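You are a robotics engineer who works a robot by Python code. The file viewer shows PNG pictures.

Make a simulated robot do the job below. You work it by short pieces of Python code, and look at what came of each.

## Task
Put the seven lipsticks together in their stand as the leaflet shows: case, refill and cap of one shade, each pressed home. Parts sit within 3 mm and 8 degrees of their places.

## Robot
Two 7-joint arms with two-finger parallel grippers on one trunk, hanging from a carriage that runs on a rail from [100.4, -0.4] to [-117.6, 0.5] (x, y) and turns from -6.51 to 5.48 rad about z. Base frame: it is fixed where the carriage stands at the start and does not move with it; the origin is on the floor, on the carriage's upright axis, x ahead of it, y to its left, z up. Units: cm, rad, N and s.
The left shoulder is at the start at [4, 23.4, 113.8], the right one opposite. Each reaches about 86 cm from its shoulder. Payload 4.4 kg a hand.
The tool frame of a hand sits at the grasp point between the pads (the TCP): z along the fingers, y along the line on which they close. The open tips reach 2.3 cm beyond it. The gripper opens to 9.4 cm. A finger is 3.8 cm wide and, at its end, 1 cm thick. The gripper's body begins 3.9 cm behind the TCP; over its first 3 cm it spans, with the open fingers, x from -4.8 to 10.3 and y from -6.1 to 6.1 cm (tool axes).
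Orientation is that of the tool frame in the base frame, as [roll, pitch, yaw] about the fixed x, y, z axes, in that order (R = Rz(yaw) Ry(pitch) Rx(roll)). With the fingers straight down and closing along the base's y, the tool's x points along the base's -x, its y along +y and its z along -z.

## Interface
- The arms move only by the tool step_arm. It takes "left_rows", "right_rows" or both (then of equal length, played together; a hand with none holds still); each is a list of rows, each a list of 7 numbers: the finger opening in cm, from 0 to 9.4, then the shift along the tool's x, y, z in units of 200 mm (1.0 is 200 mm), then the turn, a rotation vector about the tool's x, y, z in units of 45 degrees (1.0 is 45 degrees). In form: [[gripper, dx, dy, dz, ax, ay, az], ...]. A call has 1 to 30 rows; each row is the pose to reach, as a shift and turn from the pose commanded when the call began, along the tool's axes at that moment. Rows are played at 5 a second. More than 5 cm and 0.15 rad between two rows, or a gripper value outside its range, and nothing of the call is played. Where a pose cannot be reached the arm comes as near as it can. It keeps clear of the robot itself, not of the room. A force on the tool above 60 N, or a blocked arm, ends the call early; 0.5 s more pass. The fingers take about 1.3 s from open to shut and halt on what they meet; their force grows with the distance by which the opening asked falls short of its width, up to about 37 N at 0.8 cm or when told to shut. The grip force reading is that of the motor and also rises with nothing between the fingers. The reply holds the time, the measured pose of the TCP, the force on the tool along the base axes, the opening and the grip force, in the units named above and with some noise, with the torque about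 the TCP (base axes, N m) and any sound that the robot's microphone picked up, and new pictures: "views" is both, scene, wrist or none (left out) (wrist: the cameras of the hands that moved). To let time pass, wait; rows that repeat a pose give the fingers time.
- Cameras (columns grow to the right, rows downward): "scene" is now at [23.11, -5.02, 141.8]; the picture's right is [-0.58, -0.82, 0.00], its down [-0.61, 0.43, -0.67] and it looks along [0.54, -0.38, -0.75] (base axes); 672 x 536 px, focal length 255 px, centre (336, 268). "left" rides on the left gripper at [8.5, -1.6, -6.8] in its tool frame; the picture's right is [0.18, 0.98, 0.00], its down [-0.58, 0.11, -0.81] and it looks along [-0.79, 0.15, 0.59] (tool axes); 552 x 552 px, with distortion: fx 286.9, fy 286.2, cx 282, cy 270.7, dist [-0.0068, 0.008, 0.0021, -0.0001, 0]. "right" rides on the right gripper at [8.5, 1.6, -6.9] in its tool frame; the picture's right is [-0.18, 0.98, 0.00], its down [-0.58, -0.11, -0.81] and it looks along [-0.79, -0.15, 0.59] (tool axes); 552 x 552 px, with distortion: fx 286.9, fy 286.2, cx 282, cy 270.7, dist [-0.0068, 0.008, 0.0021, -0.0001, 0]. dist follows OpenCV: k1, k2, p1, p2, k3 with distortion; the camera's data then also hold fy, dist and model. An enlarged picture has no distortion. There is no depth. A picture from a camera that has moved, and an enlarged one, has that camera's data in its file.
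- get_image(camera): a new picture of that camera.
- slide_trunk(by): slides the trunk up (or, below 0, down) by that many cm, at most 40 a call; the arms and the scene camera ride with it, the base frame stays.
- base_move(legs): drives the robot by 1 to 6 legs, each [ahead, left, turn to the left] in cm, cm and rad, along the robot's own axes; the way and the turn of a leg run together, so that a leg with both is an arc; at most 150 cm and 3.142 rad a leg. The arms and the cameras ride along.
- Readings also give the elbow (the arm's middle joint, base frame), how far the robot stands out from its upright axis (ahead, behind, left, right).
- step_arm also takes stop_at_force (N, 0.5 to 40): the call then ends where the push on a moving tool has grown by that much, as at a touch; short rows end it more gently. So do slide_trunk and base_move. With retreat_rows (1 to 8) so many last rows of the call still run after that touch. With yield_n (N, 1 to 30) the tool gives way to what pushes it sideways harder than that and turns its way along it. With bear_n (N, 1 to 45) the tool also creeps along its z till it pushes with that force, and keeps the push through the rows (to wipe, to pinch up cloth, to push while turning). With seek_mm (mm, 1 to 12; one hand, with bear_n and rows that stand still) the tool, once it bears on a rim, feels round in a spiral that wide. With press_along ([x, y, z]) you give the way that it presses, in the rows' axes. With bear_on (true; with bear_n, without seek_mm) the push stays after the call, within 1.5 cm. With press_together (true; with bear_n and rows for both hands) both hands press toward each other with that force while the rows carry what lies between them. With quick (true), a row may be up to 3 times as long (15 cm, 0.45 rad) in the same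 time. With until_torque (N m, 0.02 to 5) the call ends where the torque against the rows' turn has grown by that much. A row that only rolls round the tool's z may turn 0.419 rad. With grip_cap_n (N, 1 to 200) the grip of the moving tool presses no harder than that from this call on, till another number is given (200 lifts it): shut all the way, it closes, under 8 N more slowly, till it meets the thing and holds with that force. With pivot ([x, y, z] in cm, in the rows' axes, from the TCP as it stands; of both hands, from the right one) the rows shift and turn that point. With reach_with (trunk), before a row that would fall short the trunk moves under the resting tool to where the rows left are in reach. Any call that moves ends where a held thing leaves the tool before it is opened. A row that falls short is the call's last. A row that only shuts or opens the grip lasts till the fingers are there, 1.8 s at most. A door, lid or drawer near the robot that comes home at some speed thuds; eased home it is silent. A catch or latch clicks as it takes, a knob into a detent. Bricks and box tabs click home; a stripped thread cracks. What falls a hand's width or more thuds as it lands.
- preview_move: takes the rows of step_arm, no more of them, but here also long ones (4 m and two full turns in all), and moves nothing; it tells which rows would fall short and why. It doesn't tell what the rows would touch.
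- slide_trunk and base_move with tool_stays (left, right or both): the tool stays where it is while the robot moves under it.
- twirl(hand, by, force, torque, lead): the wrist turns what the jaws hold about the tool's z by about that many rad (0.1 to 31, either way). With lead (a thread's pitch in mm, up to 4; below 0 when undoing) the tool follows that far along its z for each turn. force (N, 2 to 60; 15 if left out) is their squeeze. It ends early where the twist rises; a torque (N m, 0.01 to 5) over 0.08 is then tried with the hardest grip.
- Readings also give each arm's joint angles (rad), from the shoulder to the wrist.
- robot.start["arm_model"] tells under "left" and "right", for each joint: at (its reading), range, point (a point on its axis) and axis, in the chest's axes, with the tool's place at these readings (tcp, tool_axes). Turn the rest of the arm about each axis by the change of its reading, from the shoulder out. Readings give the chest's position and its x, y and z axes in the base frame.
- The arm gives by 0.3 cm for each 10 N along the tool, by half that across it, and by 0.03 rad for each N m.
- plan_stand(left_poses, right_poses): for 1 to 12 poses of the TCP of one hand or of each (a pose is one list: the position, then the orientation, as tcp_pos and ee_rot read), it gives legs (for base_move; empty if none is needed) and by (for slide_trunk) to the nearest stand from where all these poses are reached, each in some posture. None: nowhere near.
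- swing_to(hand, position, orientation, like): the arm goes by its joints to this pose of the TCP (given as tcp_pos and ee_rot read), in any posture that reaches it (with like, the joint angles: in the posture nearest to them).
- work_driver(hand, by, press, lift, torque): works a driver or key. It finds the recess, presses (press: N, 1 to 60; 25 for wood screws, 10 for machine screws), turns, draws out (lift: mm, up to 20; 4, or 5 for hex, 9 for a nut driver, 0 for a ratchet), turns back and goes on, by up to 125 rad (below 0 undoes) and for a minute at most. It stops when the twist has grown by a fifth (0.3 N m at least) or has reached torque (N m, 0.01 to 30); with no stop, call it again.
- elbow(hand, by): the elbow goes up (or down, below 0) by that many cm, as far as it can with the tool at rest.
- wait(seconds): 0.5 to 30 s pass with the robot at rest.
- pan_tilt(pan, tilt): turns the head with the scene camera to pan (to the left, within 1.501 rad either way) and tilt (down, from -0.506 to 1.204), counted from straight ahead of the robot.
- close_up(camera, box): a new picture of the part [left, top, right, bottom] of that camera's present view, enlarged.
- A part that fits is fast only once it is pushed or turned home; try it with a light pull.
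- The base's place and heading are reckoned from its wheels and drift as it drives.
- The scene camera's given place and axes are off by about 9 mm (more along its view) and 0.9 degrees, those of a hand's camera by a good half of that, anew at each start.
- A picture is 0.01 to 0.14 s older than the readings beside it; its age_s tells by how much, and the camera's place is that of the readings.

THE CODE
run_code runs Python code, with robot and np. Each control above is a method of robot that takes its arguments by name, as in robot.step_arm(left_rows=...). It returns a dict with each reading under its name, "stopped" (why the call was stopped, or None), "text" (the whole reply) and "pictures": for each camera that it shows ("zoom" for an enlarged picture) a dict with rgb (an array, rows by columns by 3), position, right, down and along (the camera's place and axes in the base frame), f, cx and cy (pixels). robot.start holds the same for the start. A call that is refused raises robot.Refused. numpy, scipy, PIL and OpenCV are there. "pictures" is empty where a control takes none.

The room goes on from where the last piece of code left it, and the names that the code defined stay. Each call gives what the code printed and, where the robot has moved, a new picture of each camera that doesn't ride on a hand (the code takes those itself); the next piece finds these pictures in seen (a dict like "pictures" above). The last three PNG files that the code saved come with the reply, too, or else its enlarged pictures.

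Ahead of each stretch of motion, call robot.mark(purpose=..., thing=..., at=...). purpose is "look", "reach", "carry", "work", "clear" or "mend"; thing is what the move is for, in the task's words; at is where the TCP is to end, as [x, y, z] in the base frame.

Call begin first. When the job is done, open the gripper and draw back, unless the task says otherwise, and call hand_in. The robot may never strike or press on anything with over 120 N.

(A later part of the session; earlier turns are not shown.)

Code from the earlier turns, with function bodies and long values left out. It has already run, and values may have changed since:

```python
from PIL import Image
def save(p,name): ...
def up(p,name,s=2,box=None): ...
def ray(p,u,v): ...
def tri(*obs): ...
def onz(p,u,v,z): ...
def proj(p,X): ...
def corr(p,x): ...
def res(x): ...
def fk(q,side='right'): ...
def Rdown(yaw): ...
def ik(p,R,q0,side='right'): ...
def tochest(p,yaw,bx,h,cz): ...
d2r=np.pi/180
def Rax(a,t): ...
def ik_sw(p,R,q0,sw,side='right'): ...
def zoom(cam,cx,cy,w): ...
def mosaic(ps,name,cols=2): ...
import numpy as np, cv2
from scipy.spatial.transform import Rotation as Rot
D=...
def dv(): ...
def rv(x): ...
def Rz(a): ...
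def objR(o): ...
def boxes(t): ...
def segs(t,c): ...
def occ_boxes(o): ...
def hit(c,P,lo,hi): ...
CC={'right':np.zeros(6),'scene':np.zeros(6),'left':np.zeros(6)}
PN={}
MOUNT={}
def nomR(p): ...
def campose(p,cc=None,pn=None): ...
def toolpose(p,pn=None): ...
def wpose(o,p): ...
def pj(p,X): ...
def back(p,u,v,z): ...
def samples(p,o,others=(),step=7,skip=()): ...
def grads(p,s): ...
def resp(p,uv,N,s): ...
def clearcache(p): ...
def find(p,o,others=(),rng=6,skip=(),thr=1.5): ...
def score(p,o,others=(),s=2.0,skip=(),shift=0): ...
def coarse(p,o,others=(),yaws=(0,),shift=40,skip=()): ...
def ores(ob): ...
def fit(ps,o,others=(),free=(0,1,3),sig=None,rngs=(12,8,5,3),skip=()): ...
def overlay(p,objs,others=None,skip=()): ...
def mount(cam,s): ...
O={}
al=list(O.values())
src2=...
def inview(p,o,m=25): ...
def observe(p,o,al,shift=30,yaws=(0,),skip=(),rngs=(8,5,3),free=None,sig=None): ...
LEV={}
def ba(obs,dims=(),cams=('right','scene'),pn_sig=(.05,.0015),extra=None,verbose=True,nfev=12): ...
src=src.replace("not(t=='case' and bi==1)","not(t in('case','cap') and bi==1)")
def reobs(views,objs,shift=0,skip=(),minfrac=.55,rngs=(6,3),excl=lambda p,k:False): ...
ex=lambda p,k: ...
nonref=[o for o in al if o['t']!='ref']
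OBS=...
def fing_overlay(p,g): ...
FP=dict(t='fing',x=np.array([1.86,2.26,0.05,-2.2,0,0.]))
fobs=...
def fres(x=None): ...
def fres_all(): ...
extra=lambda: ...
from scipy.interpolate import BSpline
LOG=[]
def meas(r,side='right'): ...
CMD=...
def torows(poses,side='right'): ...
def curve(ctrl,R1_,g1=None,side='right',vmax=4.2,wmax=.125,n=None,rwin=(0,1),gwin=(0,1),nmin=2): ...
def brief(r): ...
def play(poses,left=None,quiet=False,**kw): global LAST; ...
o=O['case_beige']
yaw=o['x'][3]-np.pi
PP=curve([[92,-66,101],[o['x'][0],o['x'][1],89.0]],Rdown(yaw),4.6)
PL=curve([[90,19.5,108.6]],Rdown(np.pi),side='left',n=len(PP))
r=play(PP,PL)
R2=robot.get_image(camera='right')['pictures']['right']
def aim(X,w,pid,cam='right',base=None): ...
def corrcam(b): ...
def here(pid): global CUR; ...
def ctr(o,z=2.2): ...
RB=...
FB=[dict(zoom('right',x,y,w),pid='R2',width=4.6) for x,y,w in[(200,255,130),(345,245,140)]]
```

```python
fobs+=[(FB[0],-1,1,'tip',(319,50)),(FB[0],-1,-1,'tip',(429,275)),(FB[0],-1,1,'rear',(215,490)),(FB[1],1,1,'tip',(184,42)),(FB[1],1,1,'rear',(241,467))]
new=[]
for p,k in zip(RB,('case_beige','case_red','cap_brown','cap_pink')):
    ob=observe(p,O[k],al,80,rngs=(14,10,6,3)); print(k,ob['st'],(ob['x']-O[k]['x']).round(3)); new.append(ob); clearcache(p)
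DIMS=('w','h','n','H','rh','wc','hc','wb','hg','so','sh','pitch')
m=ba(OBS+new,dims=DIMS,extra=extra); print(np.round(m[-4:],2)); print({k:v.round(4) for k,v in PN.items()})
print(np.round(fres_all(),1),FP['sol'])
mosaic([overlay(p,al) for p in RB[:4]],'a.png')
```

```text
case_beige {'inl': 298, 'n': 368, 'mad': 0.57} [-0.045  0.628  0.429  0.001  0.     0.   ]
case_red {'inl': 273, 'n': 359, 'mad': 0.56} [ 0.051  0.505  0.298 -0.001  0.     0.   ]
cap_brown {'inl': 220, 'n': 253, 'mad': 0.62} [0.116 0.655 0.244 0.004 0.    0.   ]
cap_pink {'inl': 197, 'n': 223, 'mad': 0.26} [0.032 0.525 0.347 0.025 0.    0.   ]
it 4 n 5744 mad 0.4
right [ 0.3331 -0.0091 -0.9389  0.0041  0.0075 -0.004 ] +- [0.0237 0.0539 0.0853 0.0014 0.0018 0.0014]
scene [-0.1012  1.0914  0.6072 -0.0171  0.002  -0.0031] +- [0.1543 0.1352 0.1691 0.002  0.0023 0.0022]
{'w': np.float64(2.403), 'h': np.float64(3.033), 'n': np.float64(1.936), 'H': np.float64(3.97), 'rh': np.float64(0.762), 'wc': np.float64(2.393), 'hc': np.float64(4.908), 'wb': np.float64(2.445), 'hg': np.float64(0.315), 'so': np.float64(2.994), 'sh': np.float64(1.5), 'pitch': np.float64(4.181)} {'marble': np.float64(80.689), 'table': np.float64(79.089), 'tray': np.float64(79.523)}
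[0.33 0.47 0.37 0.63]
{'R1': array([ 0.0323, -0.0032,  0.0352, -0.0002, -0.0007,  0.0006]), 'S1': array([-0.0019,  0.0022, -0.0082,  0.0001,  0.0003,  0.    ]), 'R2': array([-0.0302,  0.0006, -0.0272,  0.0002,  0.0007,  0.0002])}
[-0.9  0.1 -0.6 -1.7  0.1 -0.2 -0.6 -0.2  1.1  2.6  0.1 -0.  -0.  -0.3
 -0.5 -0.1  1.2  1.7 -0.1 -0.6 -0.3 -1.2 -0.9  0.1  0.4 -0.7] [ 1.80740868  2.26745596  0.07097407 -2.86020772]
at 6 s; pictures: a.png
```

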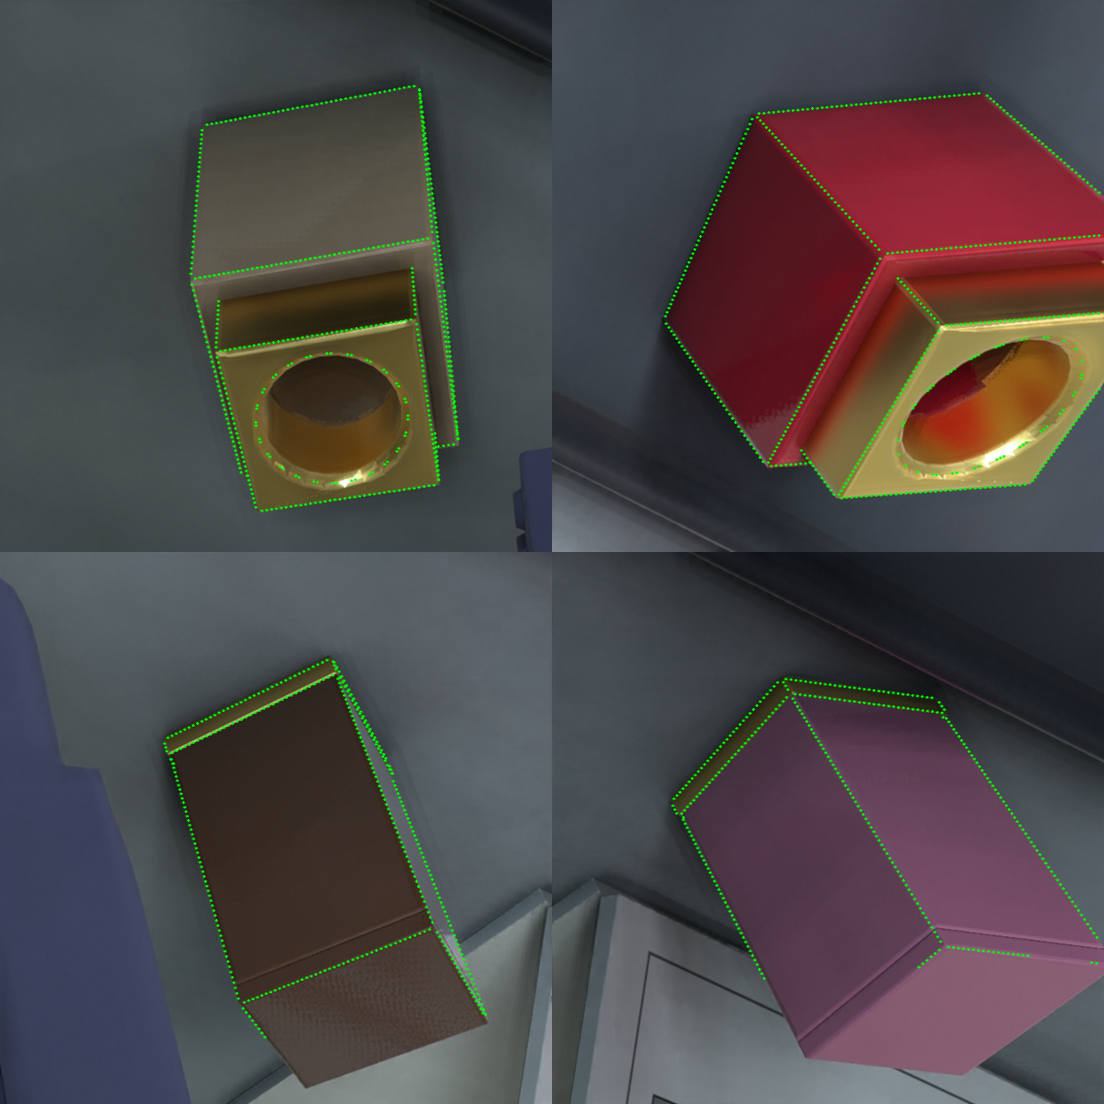

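```python
OBS+=new; FP['x'][:4]=FP['sol']
def sync():
    tp,tR=toolpose(CUR); CMD['right'][0]=tp.copy(); return tp
print(sync()); o=O['case_beige']; print(o['x'])
def wrapto(a,ref,per=np.pi/2): return a+per*np.round((ref-a)/per)
yaw=wrapto(o['x'][3],-145*d2r); G=np.array([o['x'][0],o['x'][1],o['x'][2]+2.0+2.27])
PP=curve([G+[0,0,3.5],G],Rdown(yaw),4.0,vmax=1.6,rwin=(0,.5)); PP.append((G,Rdown(yaw),0.))
robot.mark(purpose='reach',thing='beige case',at=G.round(2).tolist())
r=play(PP,grip_cap_n=25)
here('R3'); up(CUR,'R3.png',1.5)
```

```text
[ 95.47957301 -71.83902379  89.03398118]
[ 95.36153877 -71.12697735  79.08891245   0.60705814   0.
   0.        ]
t 7.5 stop None tcp [95.25, -71.31, 86.33] [-3.138, 0.002, -2.536] F [0.3, 0.3, 0.1] T [0.0, -0.03, 0.01] w 4.13 0.0 elb [74.22, -53.4, 120.03] chest z 113.79
   > right hand out of reach, approached as far as the arm can: row 4 (row 4: joint 1 at its end (1 is at the shoulder); short by 1.6 cm and 0.0 rad)
   > right joints allow a turn about the tool's z of: [4.189, -1.745]
   cmd [ 95.36 -71.13  83.36] err [-0.11 -0.18  2.97] [-0.0018 -0.0037 -0.0015] q [-1.161, 2.229, -0.042, 0.942, 2.786, -0.913, -1.267]
R3 tcp by camera [ 95.3  -71.29  86.37] read [ 95.25 -71.31  86.33] rot diff [-0.      0.0003 -0.0004] vs cmd [-0.0018 -0.0034 -0.0019]
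at 7 s; pictures: scene, R3.png
```

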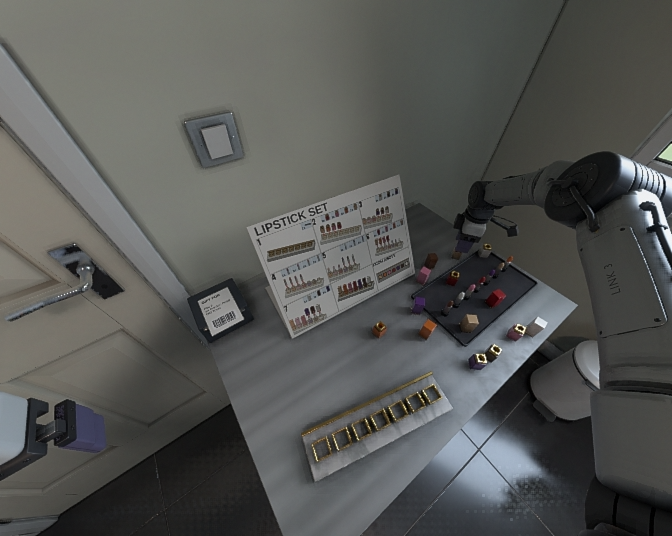

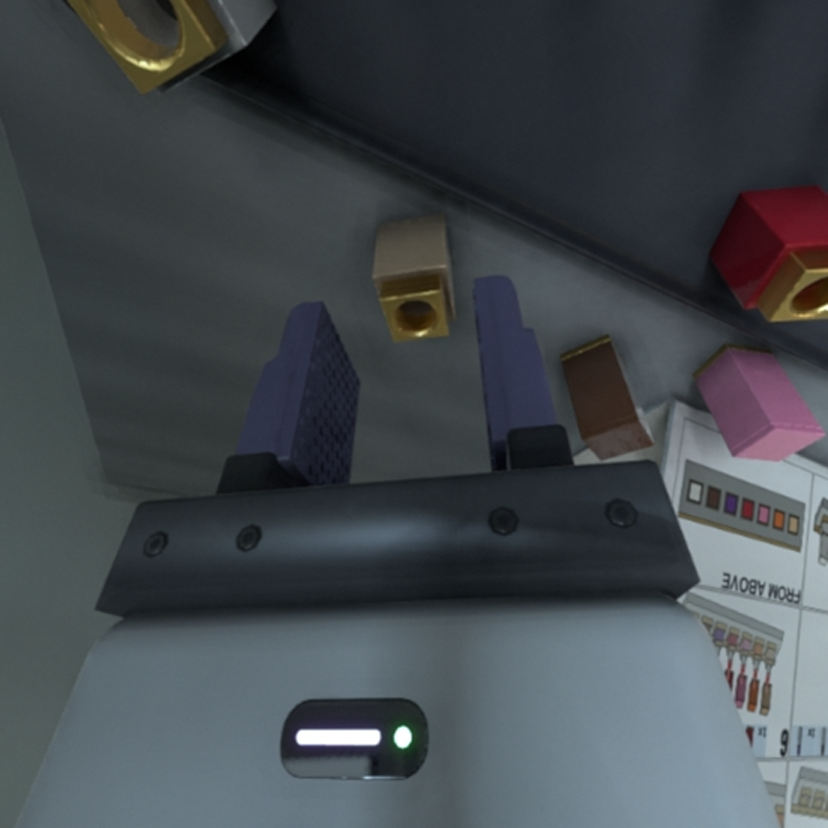

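```python
RC=[aim(ctr(O[k]),w,'R3') for k,w in[('case_beige',110),('case_red',120),('cap_brown',110),('cap_pink',110)]]
new=reobs(RC,nonref,shift=20,rngs=(8,5,3)); print([(b['o']['name'],b['st'],(b['x']-b['o']['x'])[:4].round(3).tolist()) for b in new])
OBS+=new
m=ba(OBS,dims=DIMS,extra=extra); print({k:v.round(4) for k,v in PN.items()})
tp,tR=toolpose(CUR); CMD['right']=[tp,tR,4.13]
o=O['case_beige']; print(tp,o['x'], tR.T@(o['x'][:3]-tp))
G=np.array([o['x'][0],o['x'][1],o['x'][2]+2.0+2.27])
print(robot.preview_move(right_rows=torows([(G,Rdown(yaw),4.1)]))['text'])
q=np.array(LAST['right_joint angles']); print(fk(q)[0]+LAST['chest position'])
```

```text
[('case_beige', {'inl': 319, 'n': 366, 'mad': 0.31}, [0.046, 0.058, -0.013, -0.001]), ('case_red', {'inl': 234, 'n': 290, 'mad': 0.76}, [0.061, 0.049, -0.026, -0.003]), ('cap_brown', {'inl': 120, 'n': 156, 'mad': 0.18}, [0.048, 0.039, 0.012, -0.002]), ('cap_pink', {'inl': 100, 'n': 134, 'mad': 0.57}, [0.041, 0.005, -0.005, 0.002])]
it 4 n 6628 mad 0.4
right [ 0.3228 -0.0067 -0.9487  0.0042  0.0084 -0.0042] +- [0.0223 0.0531 0.0849 0.0013 0.0017 0.0013]
scene [-0.0915  1.1136  0.5802 -0.0171  0.0015 -0.0037] +- [0.1494 0.1334 0.1649 0.002  0.0022 0.0022]
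{'w': np.float64(2.403), 'h': np.float64(3.031), 'n': np.float64(1.938), 'H': np.float64(3.975), 'rh': np.float64(0.762), 'wc': np.float64(2.394), 'hc': np.float64(4.916), 'wb': np.float64(2.442), 'hg': np.float64(0.33), 'so': np.float64(2.994), 'sh': np.float64(1.5), 'pitch': np.float64(4.182)} {'marble': np.float64(80.679), 'table': np.float64(79.079), 'tray': np.float64(79.517)}
{'R1': array([ 0.0365,  0.0034,  0.029 , -0.0004, -0.0007,  0.0006]), 'S1': array([-0.0021,  0.0023, -0.0082,  0.0001,  0.0003,  0.    ]), 'R2': array([-0.0089,  0.0305, -0.0414,  0.0001,  0.0004,  0.0002]), 'R3': array([-0.0254, -0.0363,  0.0206,  0.0002,  0.0005,  0.0002])}
[ 95.27499682 -71.32654001  86.38758842] [ 95.38077208 -71.09675532  79.07906316   0.60773793   0.
   0.        ] [-0.20724058  0.1503521   7.30841819]
right hand would fall short: row 1 (row 1: joint 1 at its end (1 is at the shoulder); short by 2.9 cm and 0.0 rad; another posture of the arm reaches the last pose; with reach_with the robot looks for a place from which the rows are in reach)
[ 95.4118199  -71.20615173  86.3252056 ]
at 7 s; pictures: scene, 061_zoom.png, 062_zoom.png, 063_zoom.png
```

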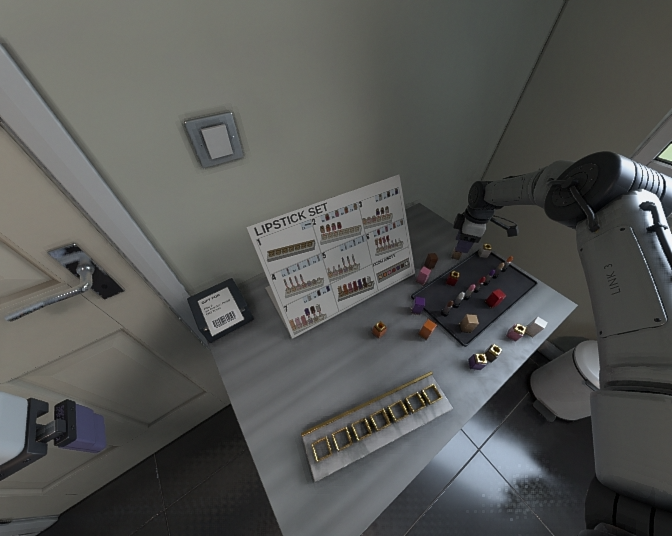

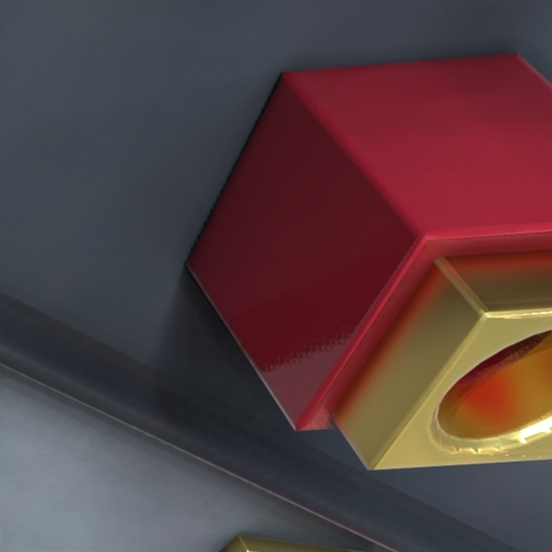

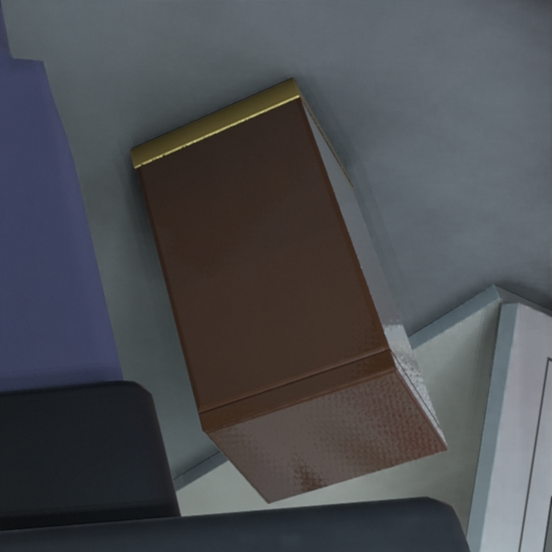

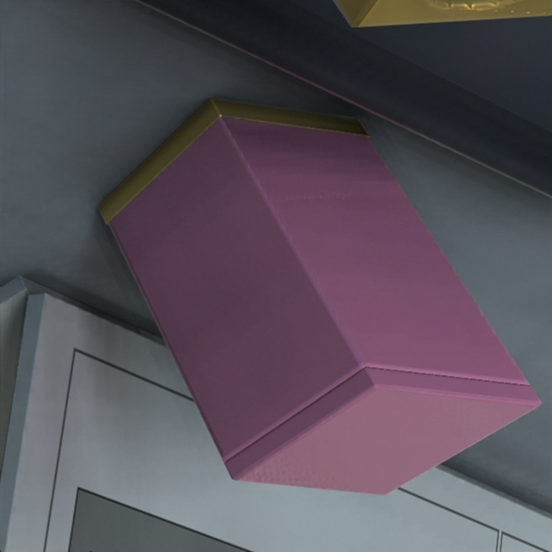

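```python
robot.mark(purpose='reach',thing='beige case',at=G.round(2).tolist())
r=robot.slide_trunk(by=-3.0); LAST=r; brief(r)
CMD['right'][0]=CMD['right'][0]+[0,0,-3.0]
r=play([(CMD['right'][0],CMD['right'][1],0.)],grip_cap_n=25)
here('R4')
p=aim(ctr(O['case_beige']),150,'R4'); RD=[p]+[aim(ctr(O[k]),w,'R4') for k,w in[('cap_brown',110),('cap_pink',110)]]
mosaic([CUR,overlay(p,al)],'a.png')
```

```text
t 8.5 stop None tcp [95.32, -71.25, 83.39] [-3.138, 0.002, -2.536] F [-0.2, 0.1, 0.1] T [-0.01, 0.02, 0.05] w 4.13 0.2 elb [74.34, -53.2, 117.02] chest z 110.96
t 10.0 stop None tcp [95.29, -71.27, 83.35] [-3.138, 0.002, -2.536] F [0.6, 0.7, -0.1] T [0.0, 0.01, 0.02] w 2.36 22.3 elb [74.31, -53.31, 117.14] chest z 110.95
   > left_mean force: [0.2, 0.0, -0.02]
   > right_mean force: [-0.08, -0.06, 0.08]
   > right joints allow a turn about the tool's z of: [4.189, -1.745]
   cmd [ 95.27 -71.33  83.39] err [ 0.02  0.06 -0.04] [-0.0002 -0.0008  0.0002] q [-1.166, 2.231, -0.042, 0.939, 2.793, -0.911, -1.271]
R4 tcp by camera [ 95.37 -71.17  83.52] read [ 95.29 -71.27  83.35] rot diff [-0.0018 -0.0016  0.0002] vs cmd [-0.002  -0.0024  0.0005]
at 10 s; pictures: scene, a.png
```

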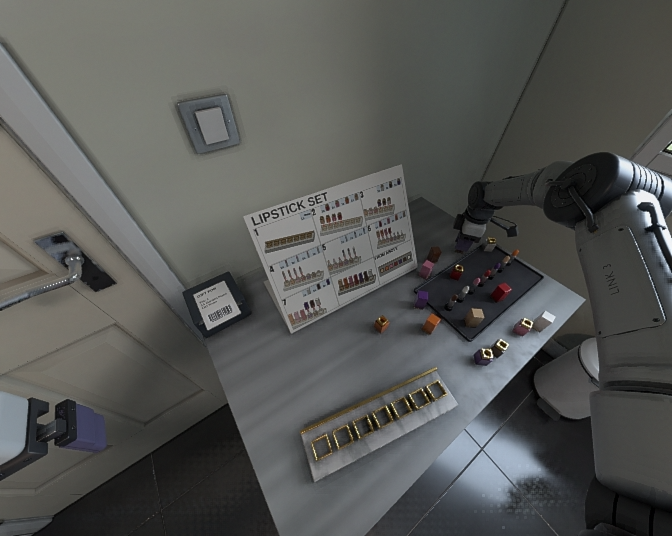

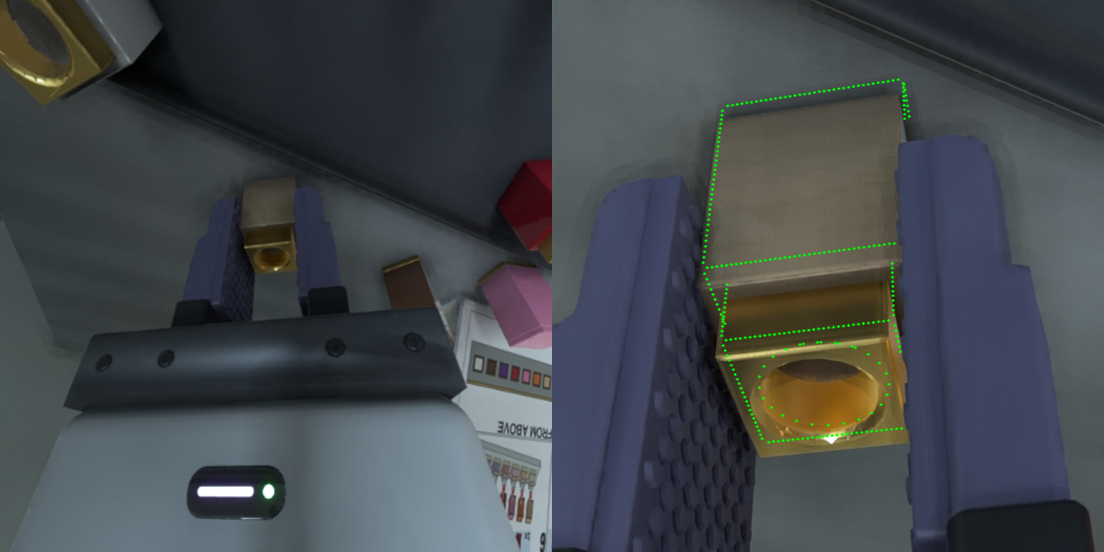

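```python
new=reobs(RD[1:],[O['cap_brown'],O['cap_pink']],shift=20,rngs=(8,5,3)); print([(b['o']['name'],b['st']) for b in new]); OBS+=new
m=ba(OBS,dims=DIMS,extra=extra,verbose=False); print(PN['R4'].round(4),toolpose(CUR)[0])
def tohand(o,p):
    tp,tR=toolpose(p); F=tR@np.diag([1,-1,-1.]); t=F.T@(o['x'][:3]-tp); t[1]=0
    return dict(t=o['t'],name=o['name']+'_held',hand=True,x=np.r_[t,0,0,0])
HELD=tohand(O['case_beige'],CUR); print(HELD['x'])
coarse(RD[0],HELD,(),(0,),20)
for fr,sg in[((0,1,2,3,5),(1,1,1,.1,.1)),((0,1,2,3,4,5),(1,1,1,.1,.1,.1))]:
    print(fit([RD[0]],HELD,(),fr,sg,(8,5,3)),HELD['x'].round(3))
Image.fromarray(overlay(RD[0],[HELD])).save('a.png')
def sock(i):
    o=O['stand']; return o['x'][:3]+objR(o)@np.array([0,D['pitch']*(4-i),0])
YP=O['stand']['x'][3]-np.pi/2; print(sock(1),YP/d2r)
q=np.array(LAST['right_joint angles'])
for cz,zt in[(121,91),(121,94)]:
  for sw in(-10,5):
    q1,e=ik_sw(np.array([sock(1)[0]-48.15,sock(1)[1]+.35,zt-cz]),Rdown(YP),np.array([.9,.6,-1.5,2.2,1,-1.5,.3]),sw*d2r); print(cz,zt,sw,e.round(3),q1.round(2))
    for t in np.linspace(0,1,9):
        p_,R_,P_=fk(q+(q1-q)*t); print('   ',(p_+[48.15,-.35,cz]).round(0),round(np.degrees(np.arccos(-R_[2,2]))),(P_[3]+[48.15,-.35,cz]).round(0))
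```

```text
[('cap_brown', {'inl': 51, 'n': 60, 'mad': 0.14})]
[-0.0395 -0.0215 -0.0645 -0.001   0.001   0.0004] [ 95.31807705 -71.19511894  83.44382424]
[-0.1290846   0.         -4.32279537  0.          0.          0.        ]
{'inl': 189, 'n': 202, 'mad': 0.28} [-0.108  0.005 -4.233 -0.006  0.     0.006]
{'inl': 188, 'n': 201, 'mad': 0.21} [-1.060e-01 -8.000e-03 -4.231e+00 -1.000e-03 -4.000e-03  5.000e-03]
[77.03662662 -6.29688938 80.72073449] -103.28700381586981
121 91 -10 0.001 [ 1.17  0.48 -1.67  2.34  1.11 -1.62  0.53]
    [ 96. -71.  93.] 0 [ 74. -53. 127.]
    [ 82. -75.  93.] 10 [ 66. -58. 128.]
    [ 71. -71.  87.] 23 [ 58. -61. 125.]
    [ 67. -60.  80.] 36 [ 54. -61. 119.]
    [ 68. -47.  75.] 46 [ 54. -60. 111.]
    [ 71. -33.  75.] 48 [ 59. -57. 104.]
    [ 75. -21.  79.] 40 [ 67. -52. 101.]
    [ 77. -12.  85.] 22 [ 76. -45. 102.]
code27:20: RuntimeWarning: invalid value encountered in arccos
  p_,R_,P_=fk(q+(q1-q)*t); print('   ',(p_+[48.15,-.35,cz]).round(0),round(np.degrees(np.arccos(-R_[2,2]))),(P_[3]+[48.15,-.35,cz]).round(0))
Traceback (most recent call last):
  File "code27", line 20, in <module>
    p_,R_,P_=fk(q+(q1-q)*t); print('   ',(p_+[48.15,-.35,cz]).round(0),round(np.degrees(np.arccos(-R_[2,2]))),(P_[3]+[48.15,-.35,cz]).round(0))
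                                                                       ~~~~~^^^^^^^^^^^^^^^^^^^^^^^^^^^^^^^^^
ValueError: cannot convert float NaN to integer
at 10 s; pictures: a.png
```

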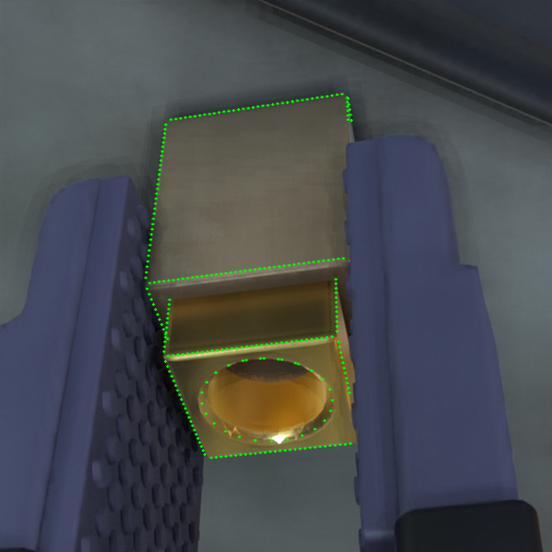

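```python
sync(); 
s1=sock(1); T1=np.array([s1[0],s1[1],87.6])
p0=CMD['right'][0]
for h in(0,8,14):
    off=np.array([0,0,-h])
    ctrl=([p0+[0,0,10]] if h==0 else [p0+[-5,3,max(0,10-h)]])+[np.array([78,-55,95])+off,np.array([77,-10,94])+off,T1+off]
    PP=curve(ctrl,Rdown(YP),rwin=(.1,.9))
    print(h,len(PP),robot.preview_move(right_rows=torows(PP))['text'])
Image.new('RGB',(8,8)).save('a.png')
```

```text
0 22 right hand would fall short: row 14, 15, 16, 17, 18, 19, 20, 21, 22 (row 14: joint 4 at its end (1 is at the shoulder); short by 3.3 cm and 0.035 rad; another posture of the arm reaches the last pose; with reach_with the robot looks for a place from which the rows are in reach)
8 21 right hand would fall short: row 14, 15, 16, 17, 18, 19, 20, 21 (row 14: joint 4 at its end (1 is at the shoulder); short by 4.3 cm and 0.052 rad; another posture of the arm reaches the last pose; with reach_with the robot looks for a place from which the rows are in reach)
14 21 right hand would fall short: row 10, 11, 12, 13, 14, 15, 16, 17, 18, 19, 20, 21 (row 10: joint 2, 5 at its end (1 is at the shoulder); short by 4.1 cm and 0.052 rad; another posture of the arm reaches the last pose; with reach_with the robot looks for a place from which the rows are in reach)
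at 10 s; pictures: scene, a.png
```

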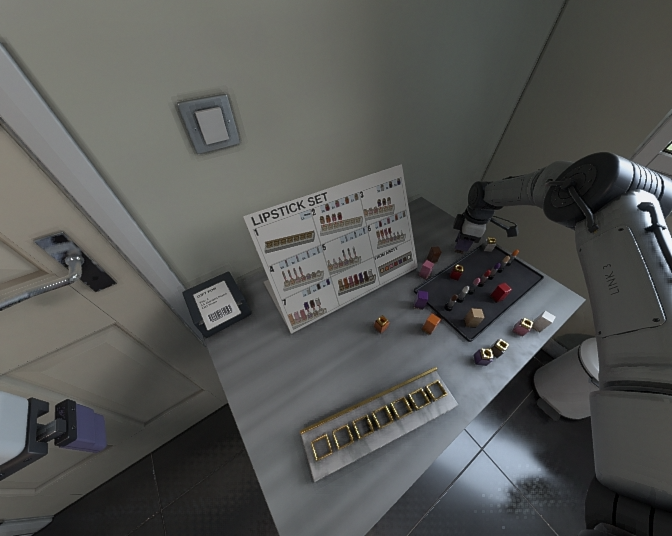

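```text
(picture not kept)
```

```python
BX=np.array([48.15,-.35,0.])
def simswing(qa,qb,cz,n=9):
    for t in np.linspace(0,1,n):
        p_,R_,P_=fk(qa+(qb-qa)*t); print('   ',(p_+BX+[0,0,cz]).round(0),round(np.degrees(np.arccos(np.clip(-R_[2,2],-1,1)))),(P_[3]+BX+[0,0,cz]).round(0))
cz=123
for M in([80,-51,97],[76,-47,97]):
  for sw in(25,45):
    qa,e=ik_sw(np.array(M)-BX-[0,0,cz],Rdown(-120*d2r),np.array([0,1.9,0,2,2,-1.2,-.5]),sw*d2r); print(M,sw,e.round(2),qa.round(2))
    qb,e=ik_sw(np.array([77,-8,95])-BX-[0,0,cz],Rdown(YP),np.array([.9,.6,-1.5,2.2,1,-1.5,.3]),-15*d2r); print('  to',e.round(2),qb.round(2))
    simswing(qa,qb,cz,7)
```

```text
[80, -51, 97] 25 0.0 [ 0.26  1.77 -0.73  2.11  1.5  -1.08 -0.59]
  to 0.0 [ 1.1   0.53 -1.54  2.39  1.14 -1.72  0.48]
    [ 80. -51.  97.] 0 [ 53. -61. 129.]
    [ 80. -44.  93.] 8 [ 55. -61. 121.]
    [ 80. -35.  90.] 13 [ 59. -60. 115.]
    [ 80. -27.  90.] 15 [ 64. -57. 110.]
    [ 80. -19.  91.] 14 [ 71. -52. 107.]
    [ 79. -13.  93.] 9 [ 77. -47. 106.]
    [77. -8. 95.] 0 [ 82. -40. 108.]
[80, -51, 97] 45 0.0 [-0.24  2.01 -0.45  2.11  1.64 -0.76 -0.59]
  to 0.0 [ 1.1   0.53 -1.54  2.39  1.14 -1.72  0.48]
    [ 80. -51.  97.] 0 [ 58. -58. 137.]
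    [ 76. -47.  92.] 9 [ 55. -61. 128.]
    [ 75. -39.  89.] 17 [ 55. -61. 119.]
    [ 76. -30.  88.] 22 [ 59. -59. 111.]
    [ 77. -21.  89.] 21 [ 66. -54. 106.]
    [ 77. -13.  92.] 14 [ 75. -48. 105.]
    [77. -8. 95.] 0 [ 82. -40. 108.]
[76, -47, 97] 25 0.0 [ 0.49  1.8  -0.98  2.3   1.4  -1.08 -0.43]
  to 0.0 [ 1.1   0.53 -1.54  2.39  1.14 -1.72  0.48]
    [ 76. -47.  97.] 0 [ 51. -61. 129.]
    [ 77. -40.  94.] 6 [ 55. -61. 122.]
    [ 78. -33.  92.] 10 [ 60. -60. 116.]
    [ 79. -26.  91.] 12 [ 65. -57. 111.]
    [ 79. -19.  92.] 11 [ 71. -53. 108.]
    [ 78. -13.  93.] 7 [ 77. -47. 107.]
    [77. -8. 95.] 0 [ 82. -40. 108.]
[76, -47, 97] 45 0.0 [-0.14  2.02 -0.56  2.3   1.46 -0.75 -0.37]
  to 0.0 [ 1.1   0.53 -1.54  2.39  1.14 -1.72  0.48]
    [ 76. -47.  97.] 0 [ 57. -58. 137.]
    [ 74. -43.  93.] 8 [ 54. -61. 129.]
    [ 74. -36.  90.] 15 [ 55. -61. 119.]
    [ 75. -28.  89.] 19 [ 60. -59. 112.]
    [ 76. -20.  90.] 19 [ 67. -54. 107.]
    [ 77. -13.  92.] 12 [ 75. -48. 105.]
    [77. -8. 95.] 0 [ 82. -40. 108.]
at 10 s; pictures: none, as the robot has not moved
```

```python
robot.mark(purpose='carry',thing='beige case',at=[77.0,-6.3,84.9])
r=robot.slide_trunk(by=16.0); LAST=r; brief(r)
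CMD['right'][0]=CMD['right'][0]+[0,0,16.]
PP=curve([[78,-49,99.4]],Rdown(-118*d2r))
t=robot.preview_move(right_rows=torows(PP))['text']; print(t)
if 'every row' in t:
    r=play(PP); here('R5'); save(CUR,'a.png')
```

```text
t 12.2 stop None tcp [95.46, -71.21, 99.33] [-3.138, 0.002, -2.536] F [0.2, 0.5, 0.9] T [-0.04, 0.05, -0.01] w 2.36 21.4 elb [74.46, -53.59, 132.99] chest z 126.87
every row is in reach
t 15.0 stop None tcp [78.0, -49.01, 99.19] [3.14, 0.002, -2.061] F [-0.1, 0.9, -1.1] T [0.01, -0.03, 0.02] w 2.36 21.6 elb [70.73, -48.78, 147.34] chest z 126.86
   > right joints allow a turn about the tool's z of: [4.538, -2.443]
   cmd [ 78.  -49.   99.4] err [ 0.   -0.01 -0.21] [ 0.0025  0.0005 -0.0015] q [-0.646, 2.442, -0.503, 2.183, 1.897, -0.169, -0.667]
R5 tcp by camera [ 78.03 -49.06  99.21] read [ 78.   -49.01  99.19] rot diff [ 0.0002 -0.0018  0.0006] vs cmd [ 0.0027 -0.0014 -0.0009]
at 15 s; pictures: scene, a.png
```

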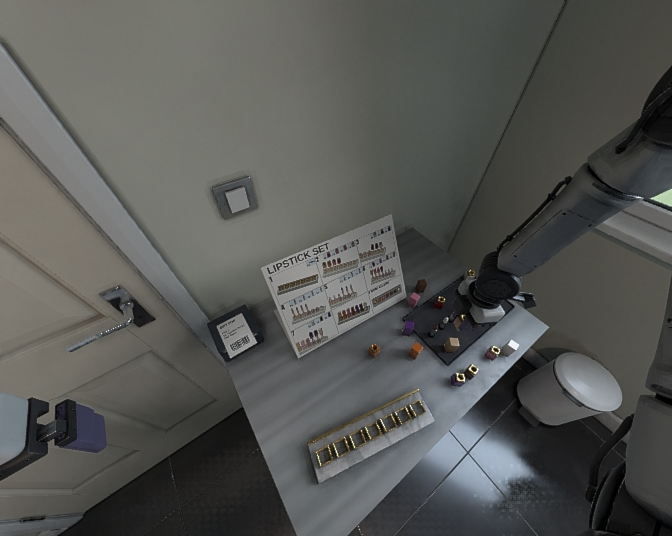

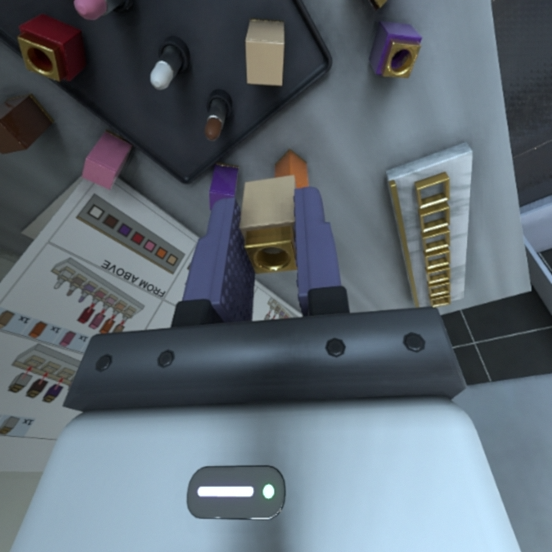

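```python
HELD['x'][4:]=0
def retire(k):
    "the part leaves its place: old observations keep the old object"
    old=O[k]; O[k]=dict(t=old['t'],name=k,x=old['x'].copy()); al[:]=[a for a in al if a is not old]; return O[k]
retire('case_beige')
nonref=[o for o in al if o['t']!='ref']
RE=[aim(ctr(O[k]),92,'R5') for k in('case_red','cap_beige','case_purple','cap_pink','cap_brown')]+[aim(sock(6.3)+[0,0,1],92,'R5'),aim(sock(3.5)+[0,0,1],92,'R5')]
RR=[aim(ctr(O[k],3),92,'R5') for k in('ref_white','ref_brown')]
new=reobs(RE,nonref,shift=30,rngs=(8,5,3),minfrac=.5); print([(b['o']['name'],b['st'],(b['x']-b['o']['x'])[:4].round(2).tolist()) for b in new])
OBS+=new
m=ba(OBS,dims=DIMS,extra=extra); print({k:v.round(4) for k,v in PN.items()}); print(np.round(m[-len(new):],2))
mosaic([overlay(RE[5],al),overlay(RE[6],al),RR[0],RR[1]],'a.png')
q=np.array(LAST['right_joint angles']); cz=126.9
for T in([77,-8,99],[76,-35,99]):
  for sw in(-25,-10):
    qb,e=ik_sw(np.array(T)-BX-[0,0,cz],Rdown(YP),np.array([.9,.6,-1.5,2.2,1,-1.5,.3]),sw*d2r); print('  to',T,sw,e.round(2),qb.round(2))
    simswing(q,qb,cz,7)
for sw in(60,40,25,15,5,-5,-15,-25):
    q,e=ik_sw(np.array([78,-49,99.2])-BX-[0,0,cz],Rdown(-118*d2r),q,sw*d2r); print(sw,e.round(2),q.round(2),(fk(q)[2][3]+BX+[0,0,cz]).round(0))
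```

```text
[('case_red', {'inl': 308, 'n': 374, 'mad': 0.37}, [0.01, -0.04, -0.05, 0.0]), ('cap_beige', {'inl': 212, 'n': 236, 'mad': 0.28}, [-0.03, -0.07, -0.02, 0.01]), ('case_purple', {'inl': 262, 'n': 319, 'mad': 0.38}, [-0.02, 0.03, -0.03, -0.01]), ('cap_pink', {'inl': 225, 'n': 249, 'mad': 0.37}, [-0.04, -0.03, -0.02, -0.02]), ('cap_brown', {'inl': 211, 'n': 229, 'mad': 0.58}, [0.01, -0.05, -0.05, 0.01]), ('stand', {'inl': 138, 'n': 206, 'mad': 0.24}, [-0.19, -0.12, -0.19, 0.01])]
it 7 n 8193 mad 0.44
right [ 0.3138 -0.0167 -0.926   0.0037  0.0091 -0.0046] +- [0.0186 0.052  0.0734 0.001  0.0014 0.0011]
scene [ 7.6000e-02  1.2443e+00  6.0350e-01 -1.5200e-02 -2.0000e-04 -4.5000e-03] +- [0.1321 0.1198 0.1357 0.0019 0.0021 0.002 ]
{'w': np.float64(2.397), 'h': np.float64(3.028), 'n': np.float64(1.935), 'H': np.float64(3.969), 'rh': np.float64(0.762), 'wc': np.float64(2.391), 'hc': np.float64(4.903), 'wb': np.float64(2.438), 'hg': np.float64(0.344), 'so': np.float64(3.002), 'sh': np.float64(1.333), 'pitch': np.float64(4.182)} {'marble': np.float64(80.706), 'table': np.float64(79.13), 'tray': np.float64(79.56)}
{'R1': array([ 0.0342, -0.0075,  0.0199, -0.0009, -0.0007,  0.0007]), 'S1': array([-0.0033,  0.0017, -0.0089,  0.0001,  0.0002,  0.0001]), 'R2': array([ 0.0088,  0.0362, -0.0111,  0.0008,  0.0003,  0.0005]), 'R3': array([-0.0089, -0.0311,  0.0572,  0.0008,  0.0002,  0.0006]), 'R4': array([-0.0399, -0.0218, -0.0647, -0.001 ,  0.001 ,  0.0004]), 'R5': array([ 0.0091,  0.0225,  0.0075,  0.0003, -0.0005, -0.0011])}
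[0.39 0.24 0.45 0.81 0.97 0.63]
  to [77, -8, 99] -25 0.0 [ 0.93  0.51 -1.37  2.4   1.08 -1.87  0.41]
    [ 78. -49.  99.] 0 [ 71. -49. 147.]
    [ 71. -49.  97.] 10 [ 61. -57. 143.]
    [ 68. -43.  93.] 21 [ 55. -61. 133.]
    [ 68. -34.  90.] 29 [ 55. -61. 121.]
    [ 71. -24.  90.] 29 [ 60. -57. 111.]
    [ 74. -15.  93.] 19 [ 70. -50. 106.]
    [77. -8. 99.] 0 [ 80. -39. 107.]
  to [77, -8, 99] -10 0.0 [ 1.19  0.53 -1.63  2.4   1.16 -1.64  0.52]
    [ 78. -49.  99.] 0 [ 71. -49. 147.]
    [ 72. -49.  97.] 9 [ 60. -57. 143.]
    [ 69. -43.  93.] 21 [ 54. -61. 133.]
    [ 70. -33.  90.] 30 [ 55. -61. 122.]
    [ 72. -22.  91.] 32 [ 62. -57. 113.]
    [ 75. -14.  94.] 21 [ 73. -50. 110.]
    [77. -8. 99.] 0 [ 84. -40. 114.]
  to [76, -35, 99] -25 0.0 [-0.16  1.   -0.01  2.49  1.06 -1.89 -0.55]
    [ 78. -49.  99.] 0 [ 71. -49. 147.]
    [ 75. -46.  97.] 9 [ 66. -55. 143.]
    [ 73. -42.  96.] 14 [ 61. -59. 137.]
    [ 73. -39.  96.] 15 [ 57. -61. 130.]
    [ 73. -37.  96.] 11 [ 54. -61. 122.]
    [ 75. -36.  97.] 6 [ 52. -59. 114.]
    [ 76. -35.  99.] 0 [ 52. -55. 106.]
  to [76, -35, 99] -10 0.0 [-0.11  1.23 -0.19  2.49  1.13 -1.66 -0.43]
    [ 78. -49.  99.] 0 [ 71. -49. 147.]
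    [ 75. -46.  98.] 8 [ 66. -54. 144.]
    [ 73. -43.  97.] 13 [ 62. -58. 140.]
    [ 72. -41.  97.] 14 [ 58. -60. 134.]
    [ 73. -38.  97.] 12 [ 55. -61. 127.]
    [ 74. -37.  98.] 7 [ 54. -61. 121.]
    [ 76. -35.  99.] 0 [ 54. -59. 114.]
60 0.0 [-0.45  2.18 -0.45  2.19  1.59 -0.5  -0.48] [ 63. -55. 144.]
40 0.0 [-0.15  1.92 -0.52  2.19  1.48 -0.82 -0.5 ] [ 57. -59. 138.]
25 0.0 [ 0.4   1.75 -0.91  2.19  1.41 -1.07 -0.53] [ 52. -61. 132.]
15 0.0 [ 1.31  1.71 -1.71  2.19  1.36 -1.23 -0.57] [ 50. -61. 127.]
5 0.0 [ 2.08  1.78 -2.37  2.19  1.31 -1.38 -0.61] [ 48. -61. 122.]
-5 0.44 [ 2.34  1.88 -2.55  2.19  1.27 -1.51 -0.65] [ 47. -60. 118.]
-15 1.59 [ 2.42  1.97 -2.55  2.21  1.24 -1.6  -0.7 ] [ 46. -59. 115.]
-25 2.47 [ 2.55  2.11 -2.55  2.22  1.18 -1.75 -0.78] [ 44. -57. 111.]
at 15 s; pictures: a.png
```

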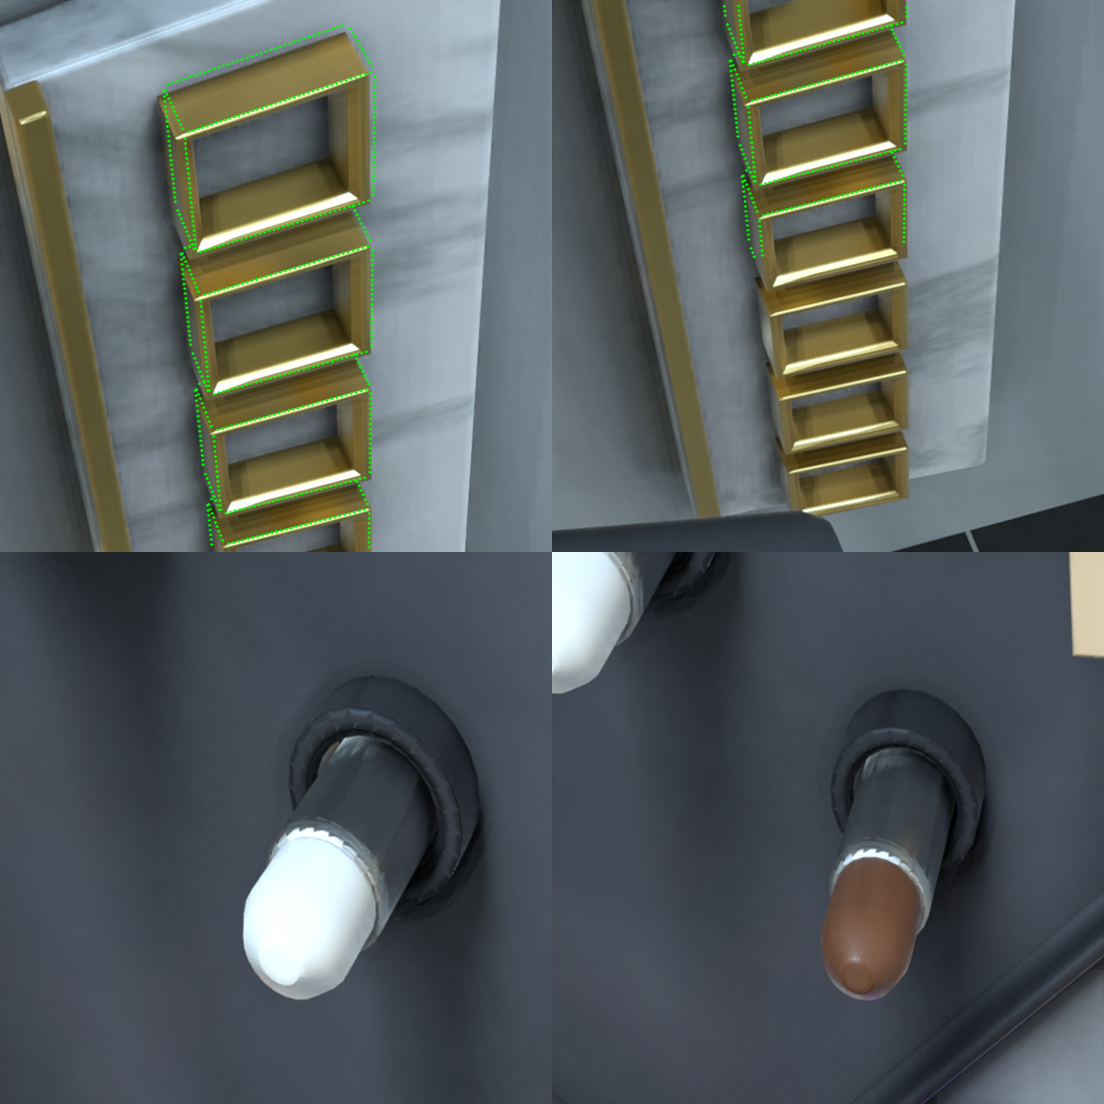

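```python
q=np.array(LAST['right_joint angles'])
for T in([79,-33,97],[80,-28,96],[79,-24,95]):
  for sw in(-25,-12):
    qb,e=ik_sw(np.array(T)-BX-[0,0,cz],Rdown(YP),np.array([.5,.9,-.8,2.2,1,-1.5,0]),sw*d2r)
    P=np.array([fk(q+(qb-q)*t)[0] for t in np.linspace(0,1,21)])+BX+[0,0,cz]
    print(T,sw,e.round(2),qb.round(2),'min z',P[:,2].min().round(1),'x',P[:,0].min().round(0),P[:,0].max().round(0),'elbow',(fk(qb)[2][3]+BX+[0,0,cz]).round(0))
```

```text
[79, -33, 97] -25 0.0 [ 0.02  0.99 -0.26  2.4   1.01 -1.85 -0.51] min z 94.6 x 73.0 79.0 elbow [ 56. -55. 106.]
[79, -33, 97] -12 0.0 [ 0.18  1.18 -0.51  2.4   1.08 -1.66 -0.39] min z 95.1 x 72.0 79.0 elbow [ 58. -58. 112.]
[80, -28, 96] -25 0.0 [ 0.26  0.96 -0.58  2.39  0.98 -1.83 -0.34] min z 92.9 x 71.0 80.0 elbow [ 61. -53. 105.]
[80, -28, 96] -12 0.0 [ 0.52  1.1  -0.92  2.39  1.05 -1.64 -0.22] min z 93.2 x 71.0 80.0 elbow [ 63. -56. 111.]
[79, -24, 95] -25 0.0 [ 0.39  0.91 -0.8   2.41  0.94 -1.82 -0.19] min z 91.3 x 69.0 79.0 elbow [ 63. -52. 105.]
[79, -24, 95] -12 0.0 [ 0.68  1.03 -1.15  2.41  1.01 -1.64 -0.07] min z 91.6 x 69.0 79.0 elbow [ 67. -54. 111.]
at 15 s; pictures: none, as the robot has not moved
```

```python
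YP=O['stand']['x'][3]-np.pi/2
T=np.array([80,-28,96.]); qb,e=ik_sw(T-BX-[0,0,cz],Rdown(YP),np.array([.5,.9,-.8,2.2,1,-1.5,0]),-20*d2r)
robot.mark(purpose='carry',thing='beige case',at=[77.0,-6.3,84.9])
r=robot.swing_to(hand='right',position=T.tolist(),orientation=[np.pi,0,float(YP)],like=qb.tolist()); LAST=r; LOG.append(r); brief(r); print(r['right_joint angles'])
CMD['right']=[T.copy(),Rdown(YP),0.]
def tcp_for(X,held,R): return X-R@np.diag([1,-1,-1.])@held['x'][:3]
T1=tcp_for(sock(1)+[0,0,D['sh']+1.2],HELD,Rdown(YP)); print(T1)
PP=curve([T1+[0,-2,4],T1],Rdown(YP))
t=robot.preview_move(right_rows=torows(PP))['text']; print(t)
if 'every row' in t and r['right_joint angles'][1]<1.4:
    r=play(PP); here('R6'); save(CUR,'a.png')
```

```text
t 19.1 stop None tcp [80.11, -27.95, 96.06] [3.14, 0.001, -1.799] F [0.4, 0.2, 0.1] T [0.02, 0.0, 0.04] w 2.36 21.6 elb [61.59, -54.82, 108.12] chest z 126.88
[0.372, 1.035, -0.723, 2.389, 1.025, -1.744, -0.284]
[76.96278098 -6.46152373 87.47071556]
every row is in reach
t 21.3 stop None tcp [76.86, -6.23, 87.56] [3.141, 0.0, -1.802] F [-0.6, 0.3, 0.1] T [-0.04, 0.01, 0.0] w 2.36 21.9 elb [72.51, -38.49, 99.28] chest z 126.76
   > right joints allow a turn about the tool's z of: [3.142, -4.014]
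   cmd [76.96 -6.46 87.47] err [-0.1   0.23  0.09] [ 0.0001  0.0006 -0.0002] q [0.614, 0.482, -1.347, 2.18, 0.723, -1.787, 0.155]
R6 tcp by camera [77.09 -6.2  87.58] read [76.86 -6.23 87.56] rot diff [-0.0003 -0.0013  0.0004] vs cmd [-0.0002 -0.0007  0.0003]
at 21 s; pictures: scene, a.png
```

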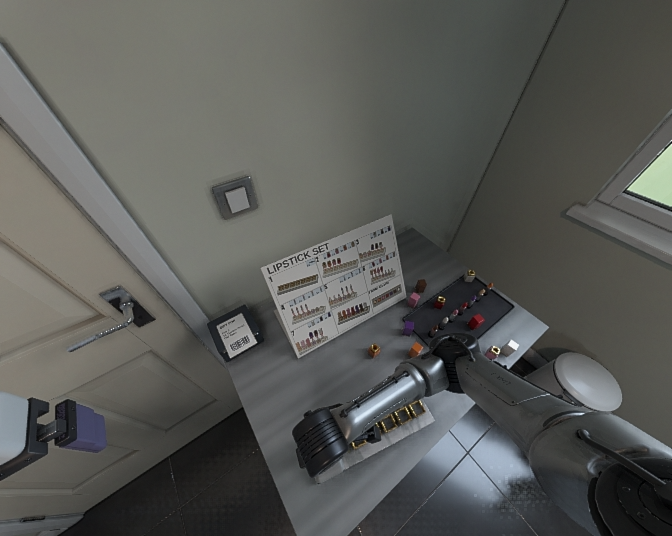

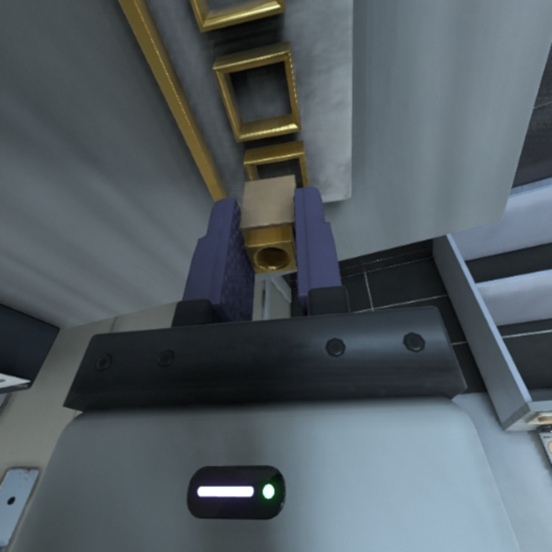

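```python
src=src.replace("([-3,-7,-12],[3,7,-3])","([-3.2,-6,-12],[3.2,6,-3.9])")
def reload():
    keep=(dict(D),dict(CC),dict(MOUNT),dict(LEV),dict(PN)); exec(src,globals()); exec(src2,globals())
    D.update(keep[0]);CC.update(keep[1]);MOUNT.update(keep[2]);LEV.update(keep[3]);PN.update(keep[4])
reload()
RF=[aim(sock(2)+[0,0,.8],125,'R6'),aim(sock(1)+[0,0,1.],100,'R6'),aim(ctr(HELD),130,'R6')]
al.append(HELD)
print(fit([RF[2]],HELD,(),(0,1,2,3,4,5),(1,1,1,.1,.1,.1),(8,5,3)),HELD['x'].round(3))
new=reobs(RF[:2],[O['stand']],shift=30,rngs=(10,6,3),minfrac=.3); print([(b['o']['name'],b['st'],(b['x']-b['o']['x'])[:4].round(3).tolist()) for b in new])
m=ba(OBS+new,dims=DIMS,extra=extra); print({k:v.round(4) for k,v in PN.items()}); print(np.round(m[-len(new):],2))
mosaic([RF[0],overlay(RF[0],al),overlay(RF[1],al),overlay(RF[2],al)],'a.png')
```

```text
{'inl': 171, 'n': 212, 'mad': 0.32} [-1.140e-01 -1.000e-03 -4.304e+00  2.000e-03 -7.000e-03 -1.600e-02]
[]
it 7 n 8193 mad 0.44
right [ 0.3138 -0.0166 -0.9256  0.0037  0.0091 -0.0046] +- [0.0186 0.052  0.0734 0.001  0.0014 0.0011]
scene [ 7.520e-02  1.244e+00  6.051e-01 -1.520e-02 -2.000e-04 -4.500e-03] +- [0.1321 0.1198 0.1357 0.0019 0.0021 0.002 ]
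{'w': np.float64(2.397), 'h': np.float64(3.028), 'n': np.float64(1.935), 'H': np.float64(3.969), 'rh': np.float64(0.761), 'wc': np.float64(2.391), 'hc': np.float64(4.903), 'wb': np.float64(2.439), 'hg': np.float64(0.344), 'so': np.float64(3.003), 'sh': np.float64(1.327), 'pitch': np.float64(4.182)} {'marble': np.float64(80.71), 'table': np.float64(79.13), 'tray': np.float64(79.56)}
{'R1': array([ 0.0343, -0.0078,  0.02  , -0.0009, -0.0007,  0.0007]), 'S1': array([-0.0033,  0.0017, -0.0089,  0.0001,  0.0002,  0.0001]), 'R2': array([ 0.0087,  0.0362, -0.011 ,  0.0008,  0.0003,  0.0005]), 'R3': array([-0.0089, -0.0311,  0.0574,  0.0008,  0.0002,  0.0006]), 'R4': array([-0.0399, -0.0217, -0.0645, -0.001 ,  0.001 ,  0.0004]), 'R5': array([ 0.0091,  0.0227,  0.0069,  0.0003, -0.0005, -0.0011])}
[0.76 0.68 0.47 0.69 0.26 0.55 0.43 0.98 0.44 0.28 0.35 0.2  0.49 0.13
 0.41 0.59 0.31 0.35 0.21 0.2  0.35 0.33 0.52 0.33 0.71 0.57 0.42 0.13
 0.52 0.45 0.52 0.24 0.5  0.3  0.48 0.31 0.55 0.28 0.62 0.31 0.79 0.43
 0.87 0.36 0.39 0.24 0.45 0.81 0.97 0.63]
at 21 s; pictures: a.png
```

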